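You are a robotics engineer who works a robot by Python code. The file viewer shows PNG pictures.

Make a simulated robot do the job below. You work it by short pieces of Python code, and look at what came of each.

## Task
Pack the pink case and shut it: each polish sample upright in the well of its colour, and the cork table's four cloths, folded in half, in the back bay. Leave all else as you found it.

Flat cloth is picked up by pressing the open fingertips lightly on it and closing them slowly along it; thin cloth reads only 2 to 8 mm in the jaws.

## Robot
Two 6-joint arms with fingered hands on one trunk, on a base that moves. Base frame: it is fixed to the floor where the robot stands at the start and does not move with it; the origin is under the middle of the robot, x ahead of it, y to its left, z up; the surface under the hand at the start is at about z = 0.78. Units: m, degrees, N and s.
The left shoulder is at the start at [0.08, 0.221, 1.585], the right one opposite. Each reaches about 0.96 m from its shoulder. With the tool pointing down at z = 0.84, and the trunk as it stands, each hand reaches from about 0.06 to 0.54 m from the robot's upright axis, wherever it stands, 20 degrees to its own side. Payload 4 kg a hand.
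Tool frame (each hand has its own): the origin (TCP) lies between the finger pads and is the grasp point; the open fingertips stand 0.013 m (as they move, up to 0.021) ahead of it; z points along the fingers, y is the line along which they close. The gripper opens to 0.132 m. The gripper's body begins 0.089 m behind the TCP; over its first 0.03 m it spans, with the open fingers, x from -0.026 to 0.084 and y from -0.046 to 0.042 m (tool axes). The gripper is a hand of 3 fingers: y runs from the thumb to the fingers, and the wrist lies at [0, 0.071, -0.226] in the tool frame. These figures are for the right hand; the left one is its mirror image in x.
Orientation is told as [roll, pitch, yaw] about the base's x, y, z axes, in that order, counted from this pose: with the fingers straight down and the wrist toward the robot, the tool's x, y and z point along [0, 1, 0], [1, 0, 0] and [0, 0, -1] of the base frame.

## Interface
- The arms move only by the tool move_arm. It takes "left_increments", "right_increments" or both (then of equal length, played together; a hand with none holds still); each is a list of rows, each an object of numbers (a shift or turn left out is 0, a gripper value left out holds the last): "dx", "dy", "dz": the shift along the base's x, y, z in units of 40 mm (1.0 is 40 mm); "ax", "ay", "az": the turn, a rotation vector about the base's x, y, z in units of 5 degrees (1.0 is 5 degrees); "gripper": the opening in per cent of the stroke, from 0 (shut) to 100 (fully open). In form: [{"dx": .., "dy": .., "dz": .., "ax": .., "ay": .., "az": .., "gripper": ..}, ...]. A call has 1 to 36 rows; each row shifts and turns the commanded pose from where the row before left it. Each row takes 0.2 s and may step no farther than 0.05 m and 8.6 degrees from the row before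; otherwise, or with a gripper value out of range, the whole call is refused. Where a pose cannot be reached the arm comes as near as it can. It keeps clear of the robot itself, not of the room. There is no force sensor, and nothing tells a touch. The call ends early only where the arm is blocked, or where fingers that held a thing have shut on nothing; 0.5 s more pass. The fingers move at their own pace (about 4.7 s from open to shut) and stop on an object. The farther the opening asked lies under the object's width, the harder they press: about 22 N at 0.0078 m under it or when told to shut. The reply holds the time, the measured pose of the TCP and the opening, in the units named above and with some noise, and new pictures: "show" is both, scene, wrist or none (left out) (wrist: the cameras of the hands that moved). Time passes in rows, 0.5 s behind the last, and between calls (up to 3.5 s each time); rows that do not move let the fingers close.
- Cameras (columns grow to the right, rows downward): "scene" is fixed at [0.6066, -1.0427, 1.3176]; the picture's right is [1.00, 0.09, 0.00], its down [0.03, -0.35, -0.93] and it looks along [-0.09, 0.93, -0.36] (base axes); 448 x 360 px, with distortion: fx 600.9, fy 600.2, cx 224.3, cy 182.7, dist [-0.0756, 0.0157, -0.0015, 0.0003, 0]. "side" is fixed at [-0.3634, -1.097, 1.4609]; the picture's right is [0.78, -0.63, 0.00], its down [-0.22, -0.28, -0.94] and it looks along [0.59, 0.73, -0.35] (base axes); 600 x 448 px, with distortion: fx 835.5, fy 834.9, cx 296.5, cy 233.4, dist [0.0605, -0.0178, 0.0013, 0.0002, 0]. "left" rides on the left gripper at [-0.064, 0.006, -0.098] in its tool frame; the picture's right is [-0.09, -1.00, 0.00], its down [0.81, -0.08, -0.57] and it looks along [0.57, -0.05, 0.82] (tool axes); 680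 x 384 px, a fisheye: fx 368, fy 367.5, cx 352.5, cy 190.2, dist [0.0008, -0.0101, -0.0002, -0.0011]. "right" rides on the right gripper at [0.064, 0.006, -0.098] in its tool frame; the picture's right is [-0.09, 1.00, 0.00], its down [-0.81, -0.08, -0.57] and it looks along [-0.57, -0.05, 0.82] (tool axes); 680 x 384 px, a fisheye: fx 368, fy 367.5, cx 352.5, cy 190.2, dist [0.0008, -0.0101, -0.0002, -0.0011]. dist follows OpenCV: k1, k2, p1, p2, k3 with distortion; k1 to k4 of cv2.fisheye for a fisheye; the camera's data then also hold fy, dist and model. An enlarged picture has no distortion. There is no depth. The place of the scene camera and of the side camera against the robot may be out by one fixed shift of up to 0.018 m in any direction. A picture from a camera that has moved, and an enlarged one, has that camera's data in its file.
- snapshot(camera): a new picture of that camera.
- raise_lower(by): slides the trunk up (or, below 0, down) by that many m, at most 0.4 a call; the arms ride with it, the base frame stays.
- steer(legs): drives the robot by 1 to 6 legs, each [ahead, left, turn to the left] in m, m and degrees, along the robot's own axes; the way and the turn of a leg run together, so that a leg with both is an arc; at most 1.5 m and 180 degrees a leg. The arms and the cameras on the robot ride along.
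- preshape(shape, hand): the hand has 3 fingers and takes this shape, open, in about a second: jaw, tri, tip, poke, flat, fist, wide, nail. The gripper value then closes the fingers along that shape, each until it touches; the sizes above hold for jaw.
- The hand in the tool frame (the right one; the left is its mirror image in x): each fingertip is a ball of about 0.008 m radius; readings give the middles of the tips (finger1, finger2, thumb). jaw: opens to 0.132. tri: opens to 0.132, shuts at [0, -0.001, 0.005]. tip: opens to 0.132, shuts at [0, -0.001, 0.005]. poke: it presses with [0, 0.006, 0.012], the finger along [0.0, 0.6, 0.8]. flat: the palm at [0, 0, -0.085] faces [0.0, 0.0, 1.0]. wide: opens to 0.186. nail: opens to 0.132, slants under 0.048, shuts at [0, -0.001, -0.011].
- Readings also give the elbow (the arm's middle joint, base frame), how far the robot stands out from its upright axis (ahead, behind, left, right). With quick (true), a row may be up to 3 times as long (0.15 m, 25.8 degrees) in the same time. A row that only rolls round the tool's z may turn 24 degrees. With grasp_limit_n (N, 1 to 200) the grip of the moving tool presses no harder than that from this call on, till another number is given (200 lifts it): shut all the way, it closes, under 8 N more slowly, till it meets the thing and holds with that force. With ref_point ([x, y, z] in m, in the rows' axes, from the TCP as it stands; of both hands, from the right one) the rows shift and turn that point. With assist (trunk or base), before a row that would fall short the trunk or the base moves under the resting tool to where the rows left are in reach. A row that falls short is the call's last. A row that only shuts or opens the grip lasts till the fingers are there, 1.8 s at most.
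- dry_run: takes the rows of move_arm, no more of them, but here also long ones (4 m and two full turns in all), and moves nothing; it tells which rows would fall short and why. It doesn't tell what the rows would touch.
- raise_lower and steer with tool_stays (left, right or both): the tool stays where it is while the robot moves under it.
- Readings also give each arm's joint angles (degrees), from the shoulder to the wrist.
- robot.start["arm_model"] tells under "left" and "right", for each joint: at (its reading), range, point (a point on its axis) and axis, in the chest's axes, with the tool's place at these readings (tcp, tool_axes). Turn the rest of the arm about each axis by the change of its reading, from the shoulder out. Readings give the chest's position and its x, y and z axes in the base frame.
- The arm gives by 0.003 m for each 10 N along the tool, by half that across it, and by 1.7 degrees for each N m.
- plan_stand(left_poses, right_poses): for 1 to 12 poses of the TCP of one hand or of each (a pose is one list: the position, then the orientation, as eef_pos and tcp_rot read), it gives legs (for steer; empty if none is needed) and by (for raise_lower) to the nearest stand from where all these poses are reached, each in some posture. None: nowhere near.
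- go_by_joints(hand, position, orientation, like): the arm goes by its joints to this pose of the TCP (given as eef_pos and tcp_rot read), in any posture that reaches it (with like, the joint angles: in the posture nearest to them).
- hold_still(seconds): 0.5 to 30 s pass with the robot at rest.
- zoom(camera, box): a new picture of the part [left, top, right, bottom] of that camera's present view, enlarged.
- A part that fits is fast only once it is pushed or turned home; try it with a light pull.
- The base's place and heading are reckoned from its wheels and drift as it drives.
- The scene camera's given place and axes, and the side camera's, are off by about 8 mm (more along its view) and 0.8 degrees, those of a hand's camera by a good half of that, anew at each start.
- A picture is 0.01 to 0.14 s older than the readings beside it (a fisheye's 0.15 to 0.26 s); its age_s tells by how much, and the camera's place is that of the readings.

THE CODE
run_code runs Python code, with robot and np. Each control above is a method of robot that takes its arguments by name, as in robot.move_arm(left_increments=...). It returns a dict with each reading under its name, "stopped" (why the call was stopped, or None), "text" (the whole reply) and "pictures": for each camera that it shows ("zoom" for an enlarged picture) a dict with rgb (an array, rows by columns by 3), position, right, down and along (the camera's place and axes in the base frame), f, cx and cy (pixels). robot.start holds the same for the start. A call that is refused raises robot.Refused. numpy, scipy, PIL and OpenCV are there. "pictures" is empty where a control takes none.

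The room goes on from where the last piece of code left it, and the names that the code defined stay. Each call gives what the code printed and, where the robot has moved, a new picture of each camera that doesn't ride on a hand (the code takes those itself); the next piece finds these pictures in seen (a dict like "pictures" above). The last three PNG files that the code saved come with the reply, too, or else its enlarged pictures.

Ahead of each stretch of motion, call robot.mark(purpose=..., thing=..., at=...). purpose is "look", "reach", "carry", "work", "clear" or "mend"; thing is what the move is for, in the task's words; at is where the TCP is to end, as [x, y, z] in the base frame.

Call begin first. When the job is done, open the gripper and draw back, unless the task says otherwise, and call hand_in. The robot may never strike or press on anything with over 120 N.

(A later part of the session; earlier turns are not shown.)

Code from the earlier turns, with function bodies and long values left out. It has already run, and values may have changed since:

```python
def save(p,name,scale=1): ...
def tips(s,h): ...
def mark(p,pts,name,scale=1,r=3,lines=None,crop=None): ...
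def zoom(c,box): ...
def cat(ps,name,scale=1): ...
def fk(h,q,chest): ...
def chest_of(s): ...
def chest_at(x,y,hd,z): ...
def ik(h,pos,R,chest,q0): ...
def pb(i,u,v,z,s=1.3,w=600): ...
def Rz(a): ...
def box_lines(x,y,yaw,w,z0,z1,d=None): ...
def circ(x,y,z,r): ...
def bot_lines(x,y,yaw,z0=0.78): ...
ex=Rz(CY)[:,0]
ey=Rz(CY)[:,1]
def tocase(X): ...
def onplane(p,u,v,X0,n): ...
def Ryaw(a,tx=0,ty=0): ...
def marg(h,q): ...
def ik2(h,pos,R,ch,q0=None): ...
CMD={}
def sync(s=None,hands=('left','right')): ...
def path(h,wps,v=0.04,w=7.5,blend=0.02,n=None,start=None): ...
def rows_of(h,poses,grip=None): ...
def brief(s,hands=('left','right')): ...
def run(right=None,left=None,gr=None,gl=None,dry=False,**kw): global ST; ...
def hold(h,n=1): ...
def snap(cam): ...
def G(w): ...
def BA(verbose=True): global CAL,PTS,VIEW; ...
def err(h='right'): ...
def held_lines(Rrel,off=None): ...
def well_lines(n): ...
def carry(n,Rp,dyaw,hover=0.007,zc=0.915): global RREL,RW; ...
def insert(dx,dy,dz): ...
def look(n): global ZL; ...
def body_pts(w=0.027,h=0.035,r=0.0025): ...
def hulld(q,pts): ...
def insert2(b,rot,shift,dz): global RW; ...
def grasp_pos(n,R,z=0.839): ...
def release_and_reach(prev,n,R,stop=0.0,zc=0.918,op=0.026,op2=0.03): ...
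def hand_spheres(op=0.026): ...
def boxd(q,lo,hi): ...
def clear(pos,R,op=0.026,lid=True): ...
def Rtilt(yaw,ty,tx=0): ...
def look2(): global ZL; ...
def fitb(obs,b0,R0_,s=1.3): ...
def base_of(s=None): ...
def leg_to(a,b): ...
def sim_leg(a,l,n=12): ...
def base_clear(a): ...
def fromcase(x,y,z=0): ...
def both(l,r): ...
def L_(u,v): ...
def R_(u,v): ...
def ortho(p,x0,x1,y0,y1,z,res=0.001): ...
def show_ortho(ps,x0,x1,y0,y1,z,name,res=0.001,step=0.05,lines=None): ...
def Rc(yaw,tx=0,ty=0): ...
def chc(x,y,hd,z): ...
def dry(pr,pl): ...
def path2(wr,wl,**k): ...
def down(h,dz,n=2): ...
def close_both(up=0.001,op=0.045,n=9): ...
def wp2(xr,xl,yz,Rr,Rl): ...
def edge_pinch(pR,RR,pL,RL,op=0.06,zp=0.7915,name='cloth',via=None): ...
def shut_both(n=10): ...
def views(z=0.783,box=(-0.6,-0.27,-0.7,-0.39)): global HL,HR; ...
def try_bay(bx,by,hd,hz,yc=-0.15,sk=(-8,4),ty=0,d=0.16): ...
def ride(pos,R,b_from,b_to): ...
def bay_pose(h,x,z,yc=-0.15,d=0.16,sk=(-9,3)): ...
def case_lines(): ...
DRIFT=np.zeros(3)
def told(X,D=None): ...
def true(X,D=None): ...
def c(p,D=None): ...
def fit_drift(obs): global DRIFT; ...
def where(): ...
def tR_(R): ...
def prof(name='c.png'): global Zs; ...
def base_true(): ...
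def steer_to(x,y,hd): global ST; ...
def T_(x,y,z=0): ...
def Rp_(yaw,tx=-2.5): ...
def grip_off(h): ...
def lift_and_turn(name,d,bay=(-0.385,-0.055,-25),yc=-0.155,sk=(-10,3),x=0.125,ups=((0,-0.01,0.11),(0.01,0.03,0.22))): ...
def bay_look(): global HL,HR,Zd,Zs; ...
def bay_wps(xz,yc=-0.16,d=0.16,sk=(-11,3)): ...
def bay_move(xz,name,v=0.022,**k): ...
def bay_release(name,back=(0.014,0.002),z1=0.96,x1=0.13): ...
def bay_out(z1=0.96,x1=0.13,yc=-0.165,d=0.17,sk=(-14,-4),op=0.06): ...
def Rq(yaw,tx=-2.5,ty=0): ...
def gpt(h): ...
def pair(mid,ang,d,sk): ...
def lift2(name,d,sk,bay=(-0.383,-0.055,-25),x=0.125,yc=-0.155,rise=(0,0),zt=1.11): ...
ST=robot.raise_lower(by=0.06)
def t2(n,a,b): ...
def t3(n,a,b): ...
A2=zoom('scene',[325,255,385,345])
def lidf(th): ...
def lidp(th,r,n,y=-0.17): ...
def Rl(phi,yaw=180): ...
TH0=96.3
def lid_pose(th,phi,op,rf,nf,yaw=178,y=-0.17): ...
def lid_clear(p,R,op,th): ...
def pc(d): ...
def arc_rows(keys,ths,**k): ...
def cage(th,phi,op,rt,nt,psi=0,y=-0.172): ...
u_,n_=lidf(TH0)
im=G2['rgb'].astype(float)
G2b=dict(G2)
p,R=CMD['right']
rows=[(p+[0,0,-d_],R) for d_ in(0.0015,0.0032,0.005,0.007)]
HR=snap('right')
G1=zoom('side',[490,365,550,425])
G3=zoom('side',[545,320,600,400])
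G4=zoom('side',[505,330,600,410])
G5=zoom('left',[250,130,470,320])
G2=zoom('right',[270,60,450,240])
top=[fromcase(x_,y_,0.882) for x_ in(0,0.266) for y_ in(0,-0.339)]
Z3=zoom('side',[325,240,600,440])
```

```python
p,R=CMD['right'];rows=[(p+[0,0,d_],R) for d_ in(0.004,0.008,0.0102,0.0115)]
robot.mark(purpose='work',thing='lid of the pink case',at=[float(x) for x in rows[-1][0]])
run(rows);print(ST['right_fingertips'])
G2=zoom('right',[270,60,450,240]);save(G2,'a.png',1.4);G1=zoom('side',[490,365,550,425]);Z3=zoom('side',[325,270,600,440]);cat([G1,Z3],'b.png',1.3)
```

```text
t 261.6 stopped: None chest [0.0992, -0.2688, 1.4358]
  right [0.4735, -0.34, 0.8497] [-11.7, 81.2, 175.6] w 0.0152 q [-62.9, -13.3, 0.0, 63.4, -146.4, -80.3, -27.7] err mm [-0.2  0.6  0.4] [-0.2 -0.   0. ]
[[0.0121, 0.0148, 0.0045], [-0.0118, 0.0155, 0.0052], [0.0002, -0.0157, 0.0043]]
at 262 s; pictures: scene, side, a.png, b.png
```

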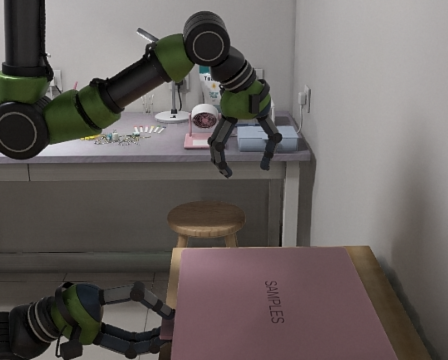

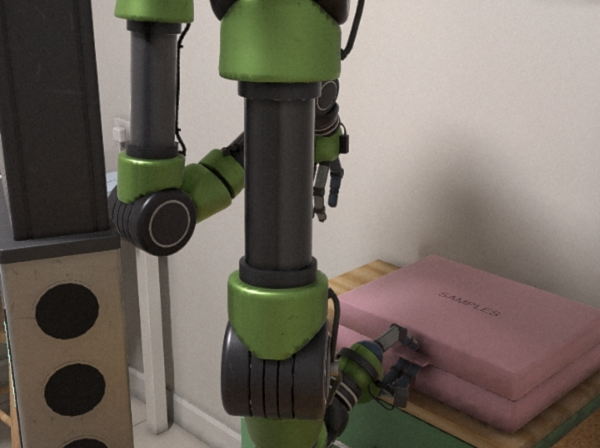

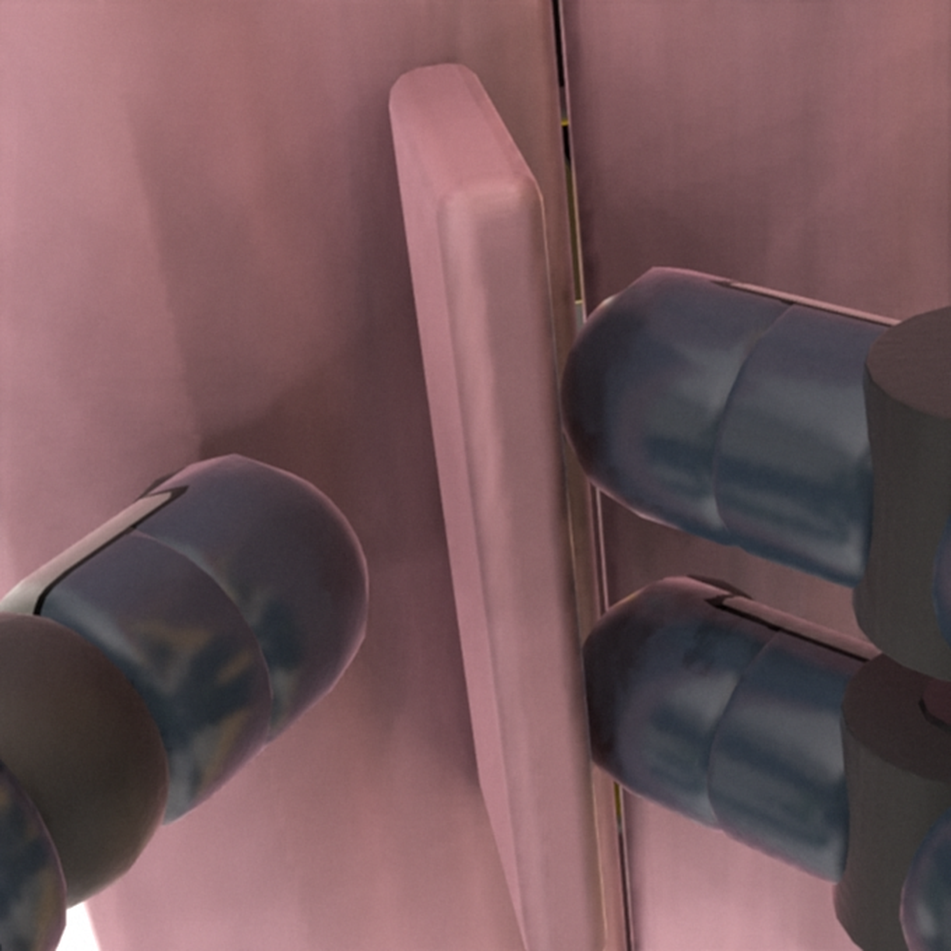

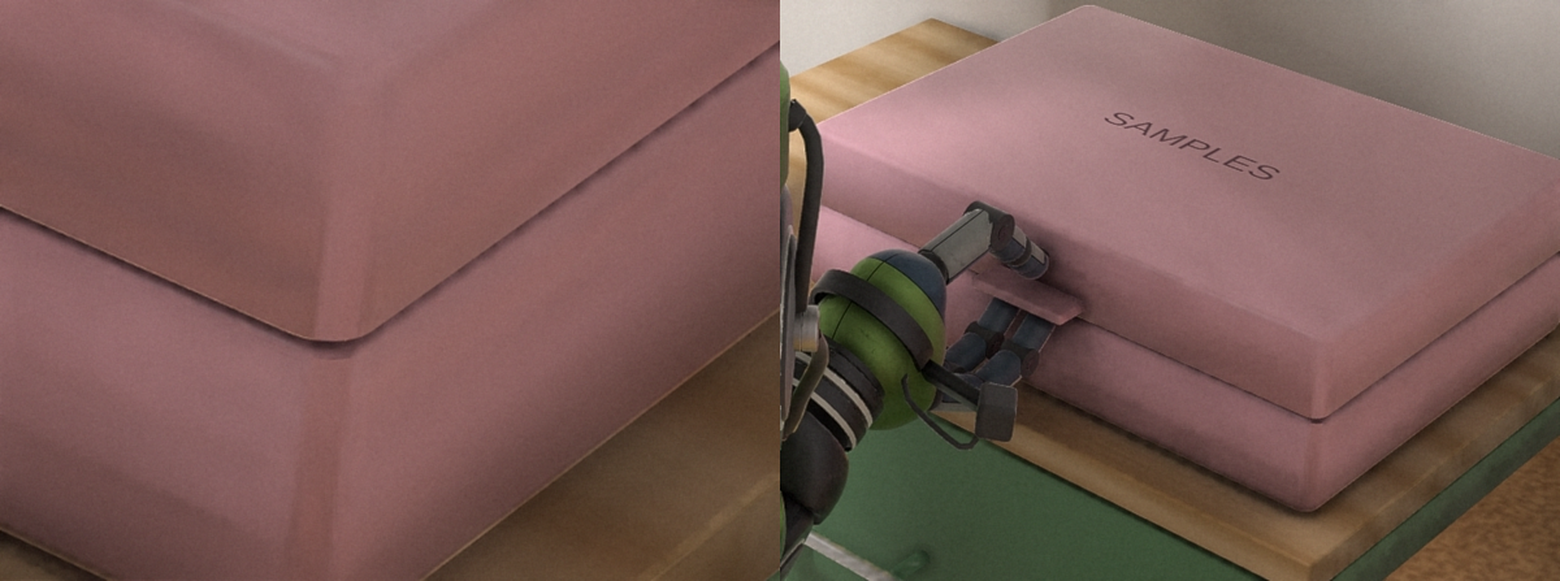

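```python
p,R=CMD['right'];rows=[(p+[0,0,d_],R) for d_ in(0.0007,0.0013)]
run(rows);print(ST['right_fingertips'])
G2=zoom('right',[270,60,450,240]);save(G2,'a.png',1.4);G1=zoom('side',[490,365,550,425]);Z3=zoom('side',[325,270,600,440]);cat([G1,Z3],'b.png',1.3)
```

```text
t 262.5 stopped: None chest [0.0992, -0.2688, 1.4358]
  right [0.4729, -0.3403, 0.8508] [-11.9, 81.3, 175.5] w 0.0137 q [-63.0, -13.5, 0.0, 63.8, -146.4, -80.2, -27.9] err mm [-0.8  0.3  0.2] [-0.2 -0.1  0.1]
[[0.0121, 0.0148, 0.0045], [-0.0121, 0.0162, 0.0049], [0.0002, -0.0157, 0.0043]]
at 263 s; pictures: scene, side, a.png, b.png
```

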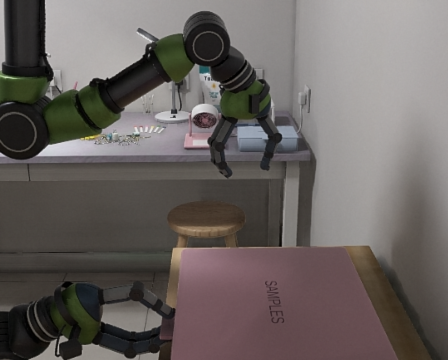

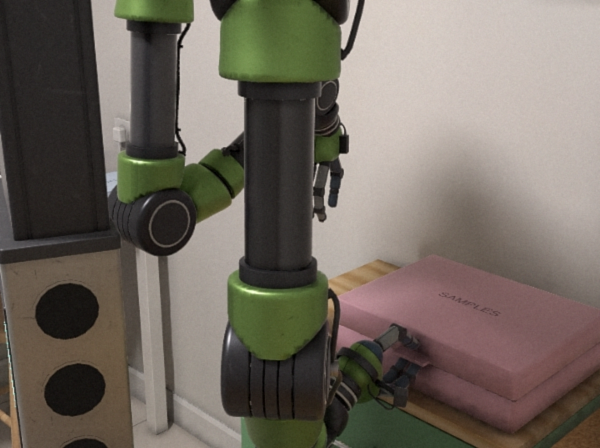

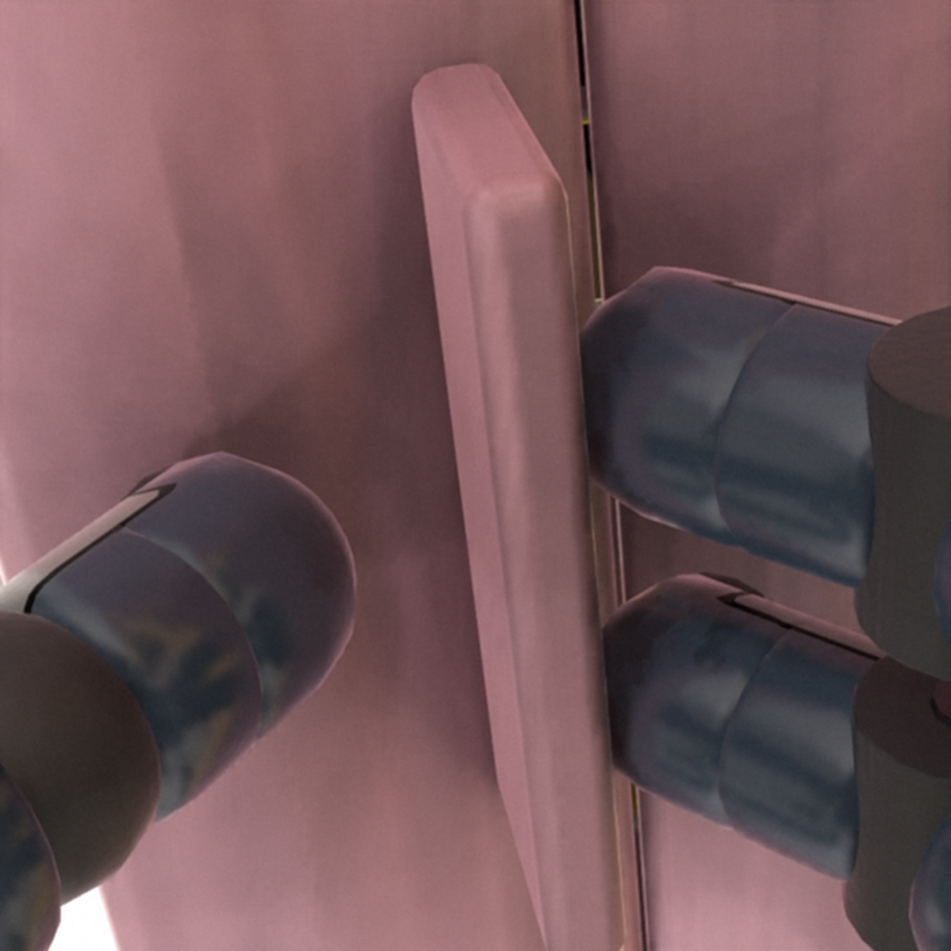

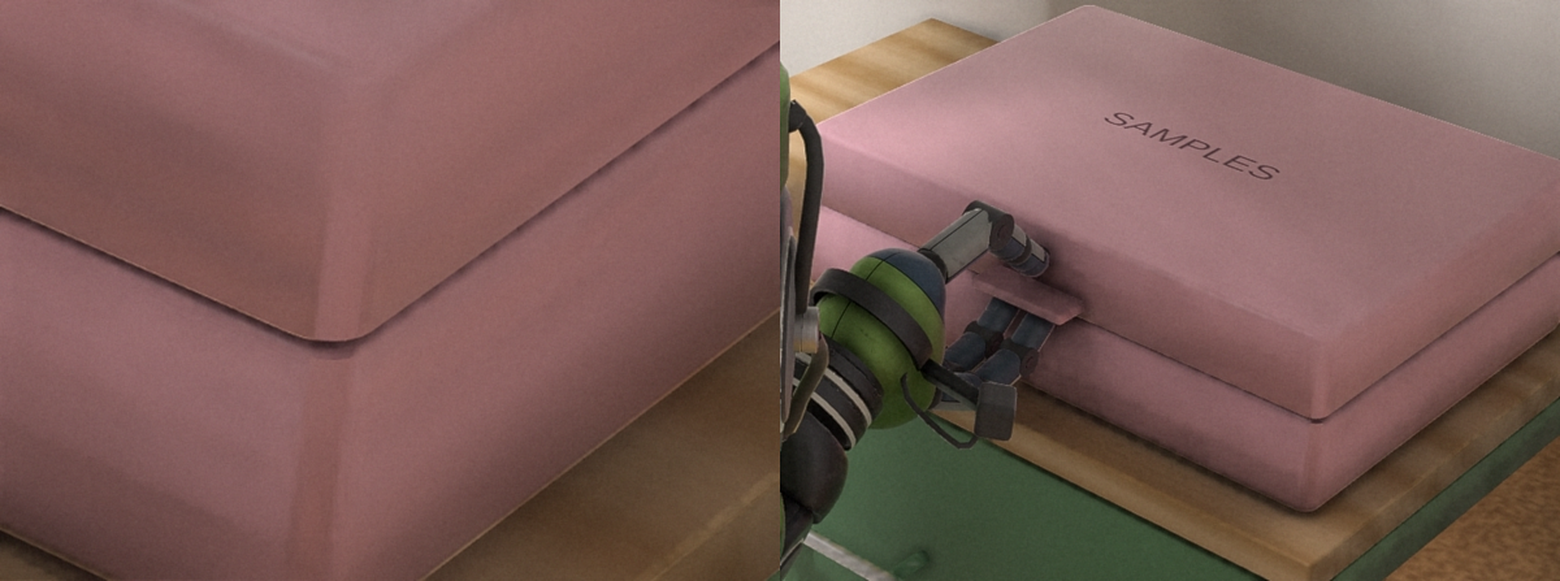

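```python
p,R=CMD['right'];exT=Rz(DRIFT[2])@ex
first=[(p+[0,0,-0.004]-0.002*exT,R),(p+[0,0,-0.005]-0.014*exT,R),(p+[0,0,-0.003]-0.032*exT,R)]
w=[(T_(-0.062,-0.18,0.90),tR_(Rl(72,178))),(T_(-0.05,-0.2,0.98),tR_(Rl(58,178))),(T_(-0.02,-0.22,1.07),tR_(Rl(40,178)))]
rows=first+path('right',w,v=0.025,w=5,start=first[-1])
wd=0.015
for i,(p_,R_2) in enumerate(rows):
    if i>=4: wd=min(0.132,wd+0.0056)
    print(tocase(true(p_)).round(3),pc(lid_clear(p_,R_2,wd,-0.3)))
tx=robot.dry_run(right_increments=rows_of('right',rows))['text'];print(tx[:500])
```

```text
[-0.024 -0.171  0.847] wall 378 th_body 5 th_tab 6 f_body 10 f_tab 2 rest 85 case 12
[-0.036 -0.171  0.846] wall 390 th_body 17 th_tab 6 f_body 22 f_tab 6 rest 96 case 24
[-0.054 -0.171  0.848] wall 408 th_body 35 th_tab 19 f_body 39 f_tab 20 rest 114 case 42
[-0.055 -0.173  0.859] wall 409 th_body 36 th_tab 27 f_body 42 f_tab 20 rest 118 case 45
[-0.059 -0.177  0.882] wall 411 th_body 41 th_tab 49 f_body 47 f_tab 29 rest 128 case 56
[-0.06  -0.181  0.905] wall 410 th_body 53 th_tab 72 f_body 51 f_tab 44 rest 140 case 70
[-0.058 -0.187  0.927] wall 405 th_body 68 th_tab 94 f_body 54 f_tab 59 rest 152 case 83
[-0.055 -0.192  0.95 ] wall 399 th_body 87 th_tab 117 f_body 63 f_tab 76 rest 162 case 99
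[-0.051 -0.198  0.972] wall 393 th_body 107 th_tab 140 f_body 76 f_tab 95 rest 174 case 116
[-0.045 -0.203  0.994] wall 384 th_body 128 th_tab 163 f_body 90 f_tab 114 rest 188 case 133
[-0.038 -0.208  1.016] wall 373 th_body 149 th_tab 185 f_body 106 f_tab 133 rest 204 case 151
[-0.031 -0.213  1.037] wall 362 th_body 170 th_tab 207 f_body 124 f_tab 154 rest 223 case 170
[-0.024 -0.218  1.059] wall 351 th_body 192 th_tab 229 f_body 144 f_tab 174 rest 243 case 190
[-0.02 -0.22  1.07] wall 344 th_body 203 th_tab 241 f_body 153 f_tab 184 rest 253 case 200
every row is in reach
right fingertips at the last pose, as now bent (base frame): [[0.474, -0.4, 1.056], [0.471, -0.377, 1.056], [0.496, -0.387, 1.077]]
at 263 s; pictures: scene, side
```

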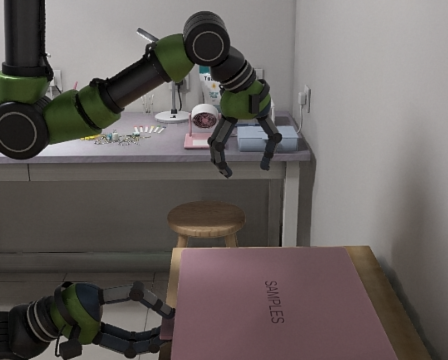

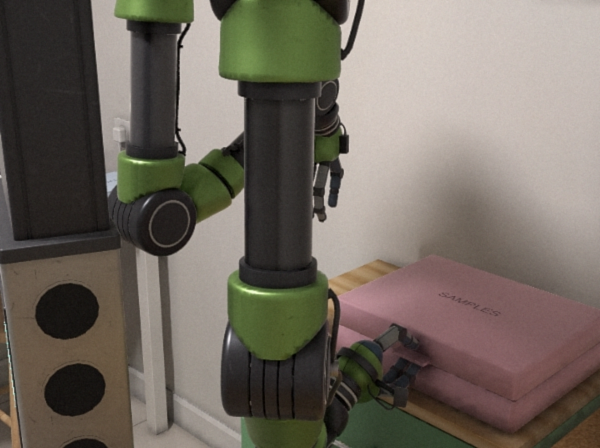

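```python
robot.mark(purpose='clear',thing='pink case',at=[float(x) for x in rows[-1][0]])
run(rows,hold('left',len(rows)),gr={4:100},gl={0:100});where()
HR=snap('right');HL=snap('left');cat([HR,HL],'a.png',1.1)
Z3=zoom('side',[325,240,600,440]);A=zoom('scene',[150,220,400,360]);cat([Z3,A],'b.png',1.4)
print(ST['right_width'],ST['left_width'])
```

```text
t 266.4 stopped: None chest [0.0992, -0.2689, 1.4358]
  right [0.4815, -0.388, 1.0703] [-1.5, 40.0, -175.2] w 0.1317 q [-45.3, -25.5, 0.0, 141.7, -33.9, -42.1, -148.3] err mm [-0.1  0.5  0.3] [-0.1 -0.  -0.1]
  left [0.5654, -0.0293, 0.9804] [0.0, -0.1, -152.6] w 0.1321 q [21.4, -13.3, 0.0, 134.4, -14.7, -83.7, -160.2] err mm [-0.6  0.3  0.4] [-0.   0.1 -0. ]
{'right': array([-0.0201, -0.2195,  1.0703]), 'left': array([0.1095, 0.1254, 0.9804])}
0.1317 0.1321
at 266 s; pictures: scene, side, a.png, b.png
```

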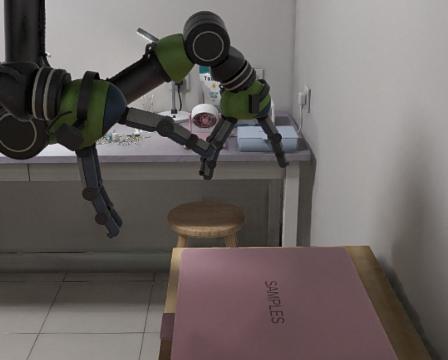

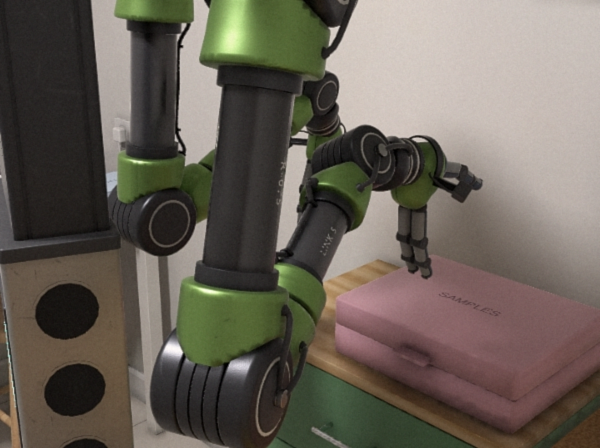

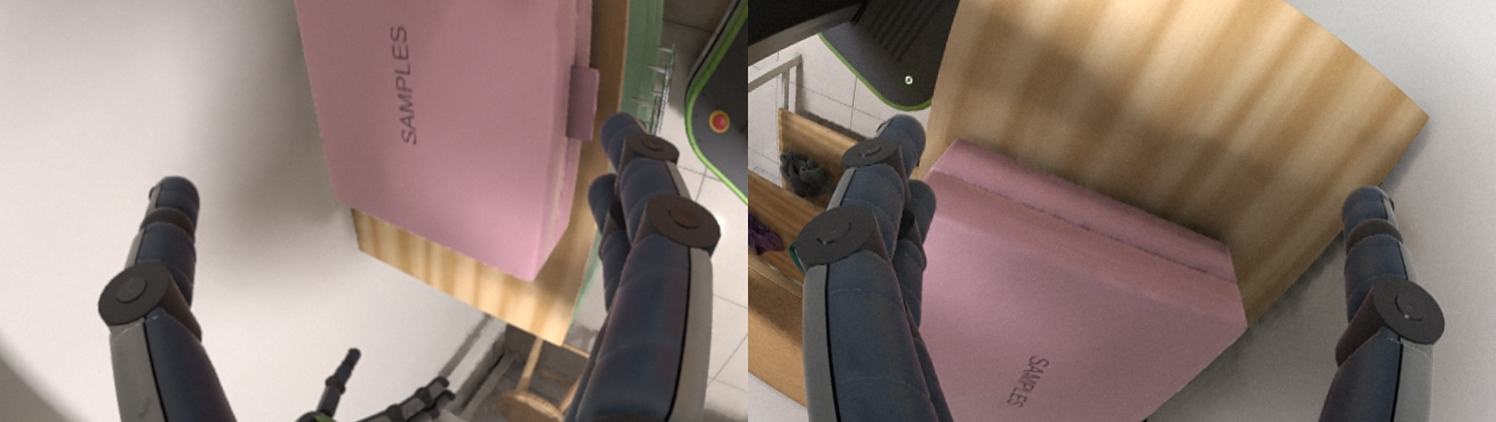

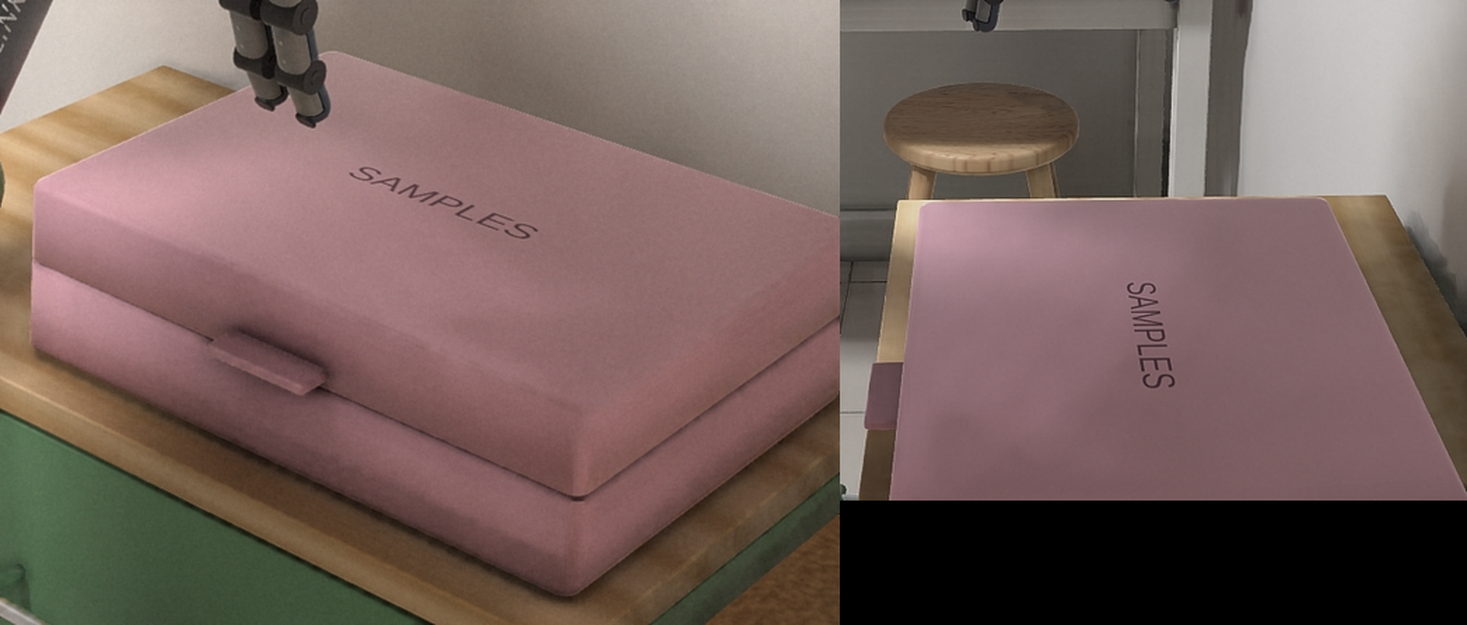

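Request:
hand_in()

```text
Handed in.
```

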